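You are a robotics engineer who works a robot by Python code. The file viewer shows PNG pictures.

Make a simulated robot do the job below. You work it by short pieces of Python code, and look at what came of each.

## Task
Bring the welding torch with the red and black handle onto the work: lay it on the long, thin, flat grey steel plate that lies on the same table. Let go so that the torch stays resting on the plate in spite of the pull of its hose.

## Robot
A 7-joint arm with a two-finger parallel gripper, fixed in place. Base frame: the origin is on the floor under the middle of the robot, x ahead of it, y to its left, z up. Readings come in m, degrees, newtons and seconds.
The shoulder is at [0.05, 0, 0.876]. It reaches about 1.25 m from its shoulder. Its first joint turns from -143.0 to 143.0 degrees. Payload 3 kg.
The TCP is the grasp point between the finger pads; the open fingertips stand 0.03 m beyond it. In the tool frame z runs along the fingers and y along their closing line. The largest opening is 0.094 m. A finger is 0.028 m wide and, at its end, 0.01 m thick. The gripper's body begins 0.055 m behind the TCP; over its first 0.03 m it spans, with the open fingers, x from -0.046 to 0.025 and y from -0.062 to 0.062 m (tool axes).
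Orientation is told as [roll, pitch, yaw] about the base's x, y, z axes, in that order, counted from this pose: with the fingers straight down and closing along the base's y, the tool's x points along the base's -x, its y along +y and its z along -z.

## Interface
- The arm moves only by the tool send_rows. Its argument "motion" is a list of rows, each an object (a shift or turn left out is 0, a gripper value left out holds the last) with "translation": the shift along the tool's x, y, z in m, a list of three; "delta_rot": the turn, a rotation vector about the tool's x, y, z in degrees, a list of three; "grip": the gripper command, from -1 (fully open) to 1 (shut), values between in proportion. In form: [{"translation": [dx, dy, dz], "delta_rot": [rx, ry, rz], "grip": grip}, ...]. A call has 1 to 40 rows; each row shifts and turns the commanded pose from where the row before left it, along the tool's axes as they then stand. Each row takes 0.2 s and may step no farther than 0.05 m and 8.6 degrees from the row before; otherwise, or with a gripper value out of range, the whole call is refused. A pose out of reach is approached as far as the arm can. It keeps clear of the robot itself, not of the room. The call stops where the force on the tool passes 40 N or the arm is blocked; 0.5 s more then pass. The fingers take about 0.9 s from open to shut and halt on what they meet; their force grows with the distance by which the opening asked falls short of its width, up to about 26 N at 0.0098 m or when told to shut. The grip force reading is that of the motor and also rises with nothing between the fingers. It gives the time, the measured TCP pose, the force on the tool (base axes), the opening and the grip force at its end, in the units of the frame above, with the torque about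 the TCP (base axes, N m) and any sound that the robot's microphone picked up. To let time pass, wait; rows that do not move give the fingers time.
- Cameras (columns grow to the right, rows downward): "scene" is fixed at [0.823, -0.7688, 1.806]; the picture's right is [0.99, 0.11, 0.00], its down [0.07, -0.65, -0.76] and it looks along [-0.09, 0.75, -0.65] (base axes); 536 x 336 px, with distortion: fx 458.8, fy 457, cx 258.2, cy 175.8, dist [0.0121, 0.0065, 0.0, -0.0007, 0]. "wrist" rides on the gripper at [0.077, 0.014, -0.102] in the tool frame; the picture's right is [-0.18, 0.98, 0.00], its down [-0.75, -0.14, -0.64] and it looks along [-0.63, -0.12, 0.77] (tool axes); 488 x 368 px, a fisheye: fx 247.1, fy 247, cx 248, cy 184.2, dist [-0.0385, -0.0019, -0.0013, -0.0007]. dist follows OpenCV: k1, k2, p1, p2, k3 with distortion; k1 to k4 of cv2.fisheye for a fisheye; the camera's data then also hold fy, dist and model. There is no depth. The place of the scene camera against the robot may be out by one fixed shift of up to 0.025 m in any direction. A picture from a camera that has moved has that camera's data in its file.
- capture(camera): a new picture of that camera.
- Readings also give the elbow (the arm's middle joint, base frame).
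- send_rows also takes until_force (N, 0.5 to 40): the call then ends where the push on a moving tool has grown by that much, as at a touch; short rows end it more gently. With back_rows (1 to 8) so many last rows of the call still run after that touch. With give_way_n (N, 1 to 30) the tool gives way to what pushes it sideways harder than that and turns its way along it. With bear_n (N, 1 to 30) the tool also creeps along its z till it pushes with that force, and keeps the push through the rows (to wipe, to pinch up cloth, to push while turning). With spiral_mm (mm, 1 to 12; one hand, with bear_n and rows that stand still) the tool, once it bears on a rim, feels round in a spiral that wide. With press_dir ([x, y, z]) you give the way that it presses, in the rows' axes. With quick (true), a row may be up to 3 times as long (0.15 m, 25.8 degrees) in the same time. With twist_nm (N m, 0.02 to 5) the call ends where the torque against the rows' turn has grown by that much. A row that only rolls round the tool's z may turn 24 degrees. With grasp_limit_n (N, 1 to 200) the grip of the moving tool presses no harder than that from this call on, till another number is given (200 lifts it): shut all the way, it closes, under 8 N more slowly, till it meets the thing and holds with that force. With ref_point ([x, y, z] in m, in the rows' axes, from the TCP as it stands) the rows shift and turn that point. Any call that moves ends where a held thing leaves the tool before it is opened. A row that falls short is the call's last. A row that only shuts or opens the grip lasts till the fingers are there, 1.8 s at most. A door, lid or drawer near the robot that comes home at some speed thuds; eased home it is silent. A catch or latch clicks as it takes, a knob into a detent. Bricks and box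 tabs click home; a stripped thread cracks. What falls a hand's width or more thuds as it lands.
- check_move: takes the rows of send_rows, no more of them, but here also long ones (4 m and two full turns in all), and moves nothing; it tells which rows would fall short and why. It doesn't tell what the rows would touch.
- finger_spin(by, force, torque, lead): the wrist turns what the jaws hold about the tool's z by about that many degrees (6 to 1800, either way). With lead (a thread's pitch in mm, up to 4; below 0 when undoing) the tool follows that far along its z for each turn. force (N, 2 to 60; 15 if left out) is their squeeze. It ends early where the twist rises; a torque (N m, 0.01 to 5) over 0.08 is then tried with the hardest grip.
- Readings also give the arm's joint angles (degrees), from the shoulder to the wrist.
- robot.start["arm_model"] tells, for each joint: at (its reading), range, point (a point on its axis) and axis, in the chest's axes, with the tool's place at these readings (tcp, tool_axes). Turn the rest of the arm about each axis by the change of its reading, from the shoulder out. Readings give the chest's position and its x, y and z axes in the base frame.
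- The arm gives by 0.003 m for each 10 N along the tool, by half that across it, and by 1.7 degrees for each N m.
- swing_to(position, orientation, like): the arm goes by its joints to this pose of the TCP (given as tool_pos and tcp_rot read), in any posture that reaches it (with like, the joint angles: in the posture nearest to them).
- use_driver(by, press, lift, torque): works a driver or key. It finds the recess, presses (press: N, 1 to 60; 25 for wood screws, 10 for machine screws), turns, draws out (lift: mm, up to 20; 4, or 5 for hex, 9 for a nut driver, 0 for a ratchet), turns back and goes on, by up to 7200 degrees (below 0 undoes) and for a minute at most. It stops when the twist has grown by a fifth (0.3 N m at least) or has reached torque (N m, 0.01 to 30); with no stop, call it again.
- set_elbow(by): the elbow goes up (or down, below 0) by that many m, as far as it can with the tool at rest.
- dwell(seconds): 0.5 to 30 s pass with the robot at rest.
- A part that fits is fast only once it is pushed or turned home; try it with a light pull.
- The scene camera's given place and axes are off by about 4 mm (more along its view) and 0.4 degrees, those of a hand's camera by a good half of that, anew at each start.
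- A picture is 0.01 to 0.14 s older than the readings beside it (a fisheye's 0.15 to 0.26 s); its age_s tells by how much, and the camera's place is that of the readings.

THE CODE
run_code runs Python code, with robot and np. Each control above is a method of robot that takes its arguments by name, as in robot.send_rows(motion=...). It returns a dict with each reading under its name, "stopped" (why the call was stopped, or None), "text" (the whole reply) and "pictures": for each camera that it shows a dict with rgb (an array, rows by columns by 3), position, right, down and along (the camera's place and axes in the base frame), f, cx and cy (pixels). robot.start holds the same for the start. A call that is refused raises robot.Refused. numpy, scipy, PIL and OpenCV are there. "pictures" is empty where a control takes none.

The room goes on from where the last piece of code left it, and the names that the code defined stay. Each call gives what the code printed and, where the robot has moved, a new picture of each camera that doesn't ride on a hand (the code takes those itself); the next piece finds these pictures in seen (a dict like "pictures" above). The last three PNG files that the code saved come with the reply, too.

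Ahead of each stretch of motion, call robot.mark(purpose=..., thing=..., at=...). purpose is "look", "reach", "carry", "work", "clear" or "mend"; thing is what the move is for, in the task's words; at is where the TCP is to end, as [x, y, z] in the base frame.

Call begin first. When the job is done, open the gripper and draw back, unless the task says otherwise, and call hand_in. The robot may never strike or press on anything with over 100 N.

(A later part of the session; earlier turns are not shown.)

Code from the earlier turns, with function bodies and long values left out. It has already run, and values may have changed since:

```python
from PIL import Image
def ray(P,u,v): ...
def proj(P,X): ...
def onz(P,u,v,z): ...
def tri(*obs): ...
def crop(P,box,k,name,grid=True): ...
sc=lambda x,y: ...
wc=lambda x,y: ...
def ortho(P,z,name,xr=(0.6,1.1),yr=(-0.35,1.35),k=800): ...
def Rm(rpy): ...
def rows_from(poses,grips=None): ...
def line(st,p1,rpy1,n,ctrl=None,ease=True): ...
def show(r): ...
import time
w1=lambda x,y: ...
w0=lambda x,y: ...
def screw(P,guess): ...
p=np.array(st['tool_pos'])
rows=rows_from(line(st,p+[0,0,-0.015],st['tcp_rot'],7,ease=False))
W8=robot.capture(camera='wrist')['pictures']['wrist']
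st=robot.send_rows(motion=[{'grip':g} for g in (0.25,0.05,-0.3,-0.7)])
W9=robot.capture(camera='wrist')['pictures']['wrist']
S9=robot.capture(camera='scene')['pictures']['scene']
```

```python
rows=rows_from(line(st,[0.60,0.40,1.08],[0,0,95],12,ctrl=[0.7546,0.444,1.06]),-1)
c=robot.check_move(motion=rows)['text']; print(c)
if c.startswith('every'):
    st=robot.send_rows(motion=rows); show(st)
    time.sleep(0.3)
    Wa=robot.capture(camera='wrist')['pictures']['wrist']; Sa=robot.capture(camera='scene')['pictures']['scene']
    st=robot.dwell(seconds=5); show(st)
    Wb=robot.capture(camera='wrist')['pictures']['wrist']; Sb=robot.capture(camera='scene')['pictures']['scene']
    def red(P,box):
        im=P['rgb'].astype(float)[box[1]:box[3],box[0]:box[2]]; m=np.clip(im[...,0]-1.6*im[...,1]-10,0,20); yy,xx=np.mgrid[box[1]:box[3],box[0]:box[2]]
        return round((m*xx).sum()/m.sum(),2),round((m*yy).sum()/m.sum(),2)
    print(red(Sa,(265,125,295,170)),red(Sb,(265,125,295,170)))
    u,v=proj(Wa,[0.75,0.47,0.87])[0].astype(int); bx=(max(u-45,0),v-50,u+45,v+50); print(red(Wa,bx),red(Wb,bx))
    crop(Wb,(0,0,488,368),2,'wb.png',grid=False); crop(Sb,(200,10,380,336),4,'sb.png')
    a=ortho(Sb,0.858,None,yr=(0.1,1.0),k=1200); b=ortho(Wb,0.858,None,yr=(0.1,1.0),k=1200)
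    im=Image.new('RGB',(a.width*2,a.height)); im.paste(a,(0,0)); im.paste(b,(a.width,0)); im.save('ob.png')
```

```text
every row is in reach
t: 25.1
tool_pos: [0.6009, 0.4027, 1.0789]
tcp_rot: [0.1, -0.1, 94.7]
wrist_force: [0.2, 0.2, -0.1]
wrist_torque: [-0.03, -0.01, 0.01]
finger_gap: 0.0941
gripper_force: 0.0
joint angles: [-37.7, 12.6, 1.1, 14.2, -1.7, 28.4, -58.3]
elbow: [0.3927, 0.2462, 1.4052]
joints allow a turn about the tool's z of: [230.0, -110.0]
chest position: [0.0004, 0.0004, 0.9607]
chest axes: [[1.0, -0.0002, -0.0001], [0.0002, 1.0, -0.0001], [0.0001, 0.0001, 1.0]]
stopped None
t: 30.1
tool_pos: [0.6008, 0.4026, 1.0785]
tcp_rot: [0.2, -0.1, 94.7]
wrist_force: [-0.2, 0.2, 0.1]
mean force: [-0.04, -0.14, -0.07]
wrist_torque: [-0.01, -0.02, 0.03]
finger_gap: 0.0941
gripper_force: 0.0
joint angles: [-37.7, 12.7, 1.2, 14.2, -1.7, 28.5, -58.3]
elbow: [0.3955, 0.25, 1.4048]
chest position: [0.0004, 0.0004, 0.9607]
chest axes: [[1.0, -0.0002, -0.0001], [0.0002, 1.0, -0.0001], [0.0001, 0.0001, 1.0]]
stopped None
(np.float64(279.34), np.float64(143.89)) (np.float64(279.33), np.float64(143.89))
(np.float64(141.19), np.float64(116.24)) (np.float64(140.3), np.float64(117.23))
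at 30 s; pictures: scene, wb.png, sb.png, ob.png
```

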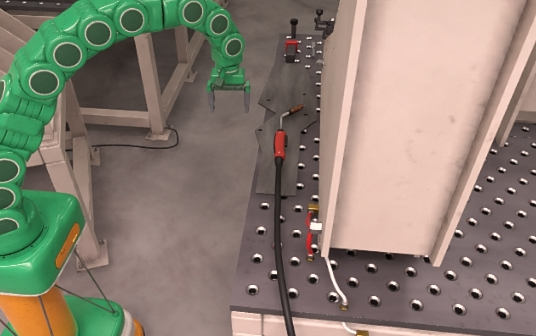

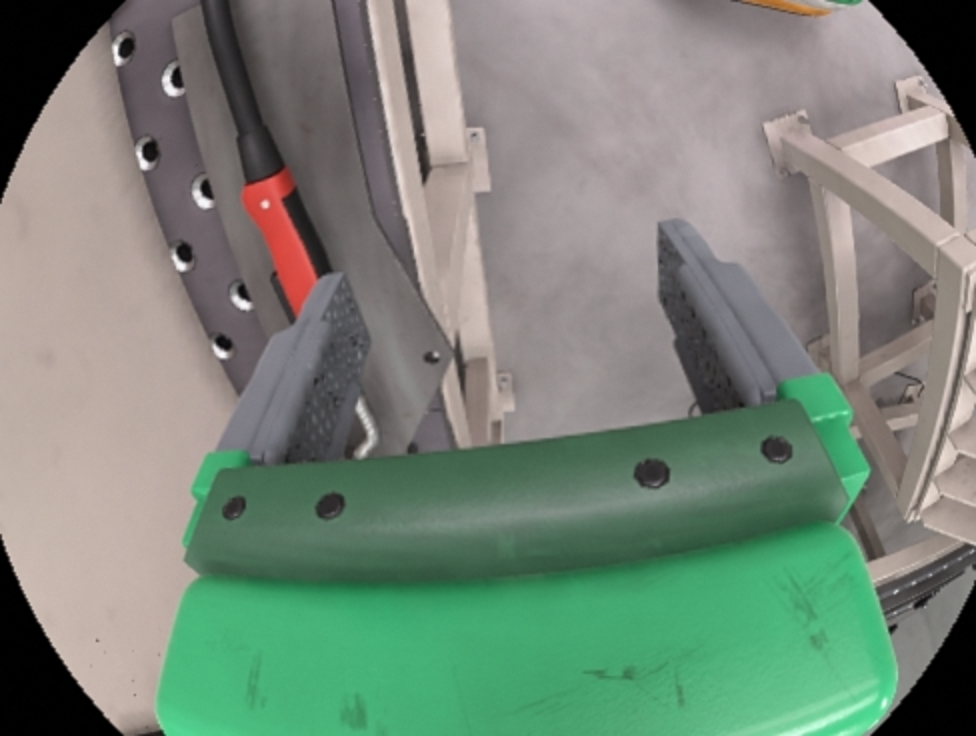

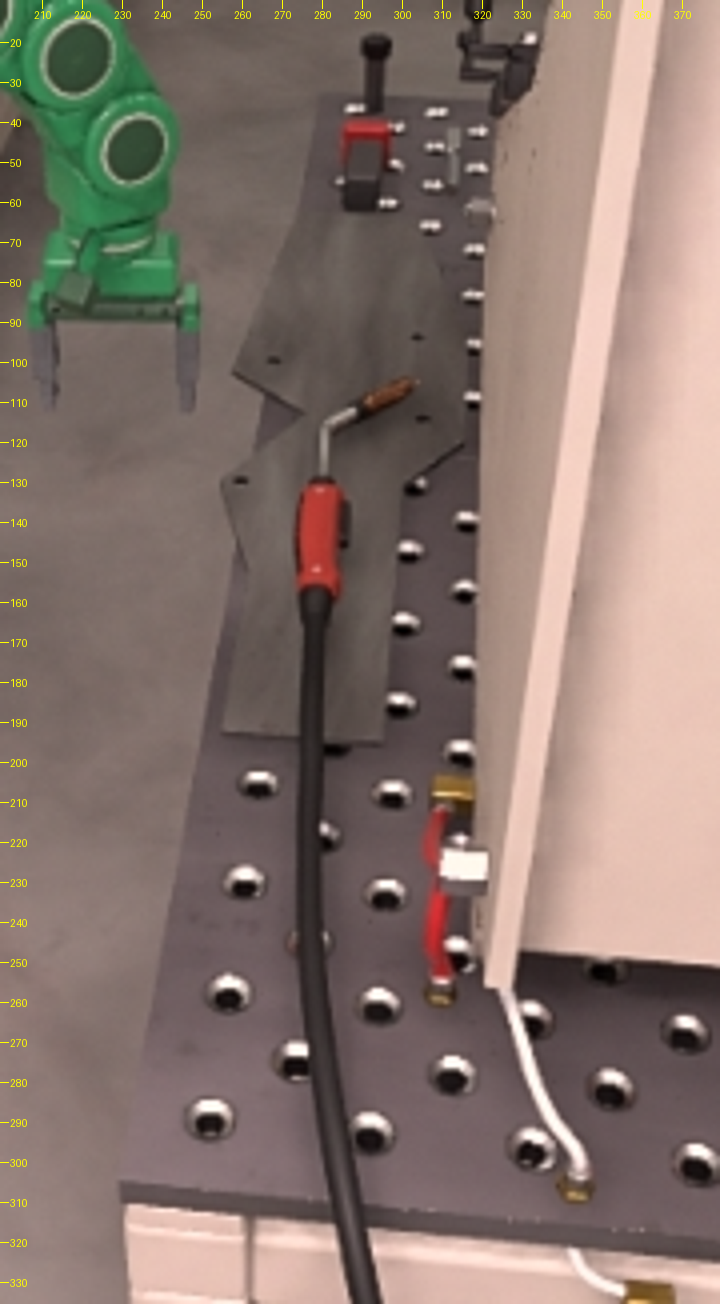

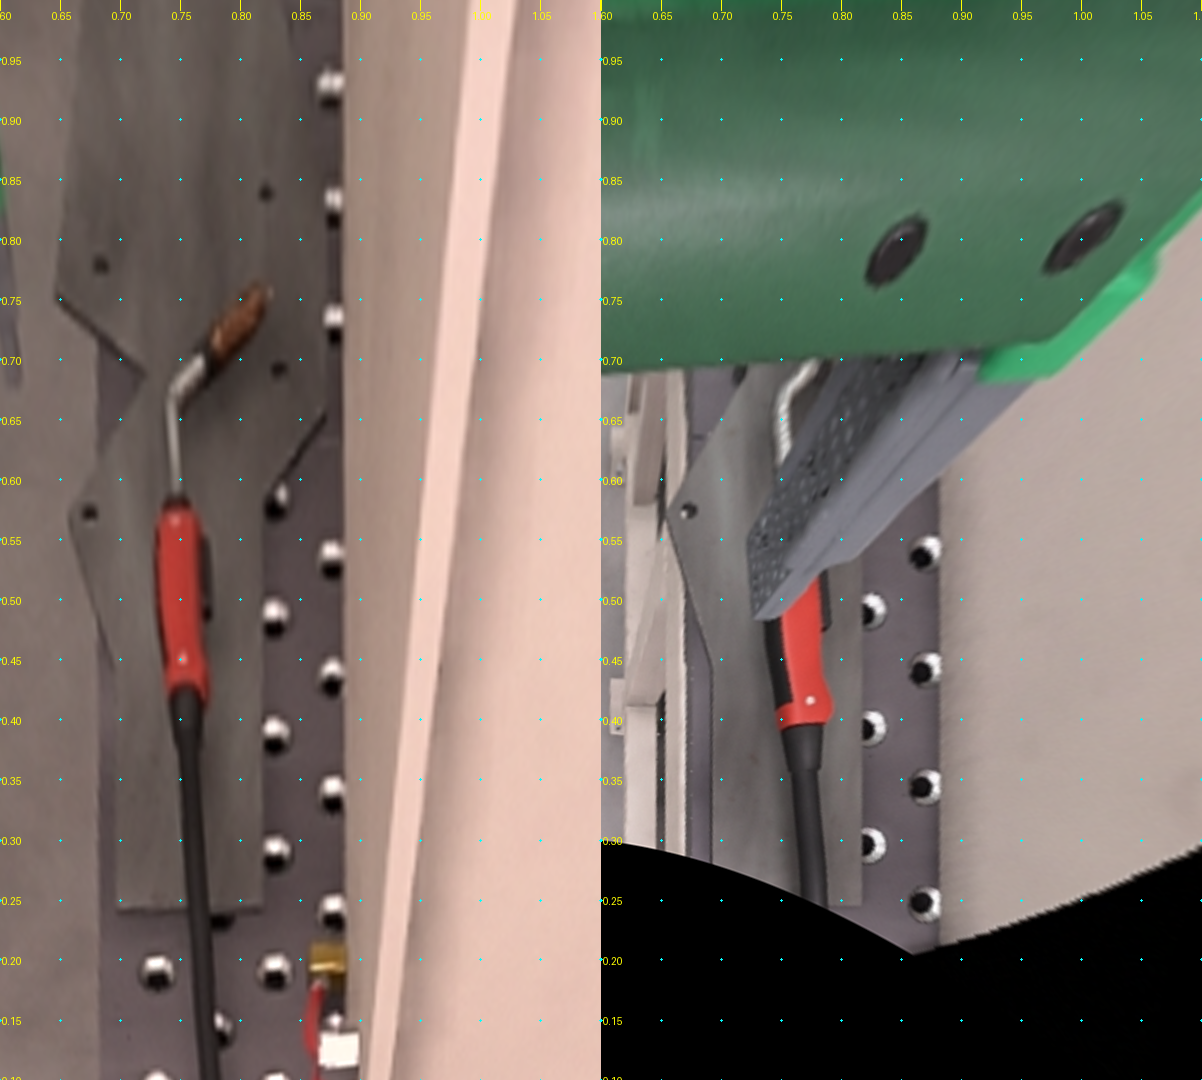

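Request:
hand_in()

```text
Handed in.
```

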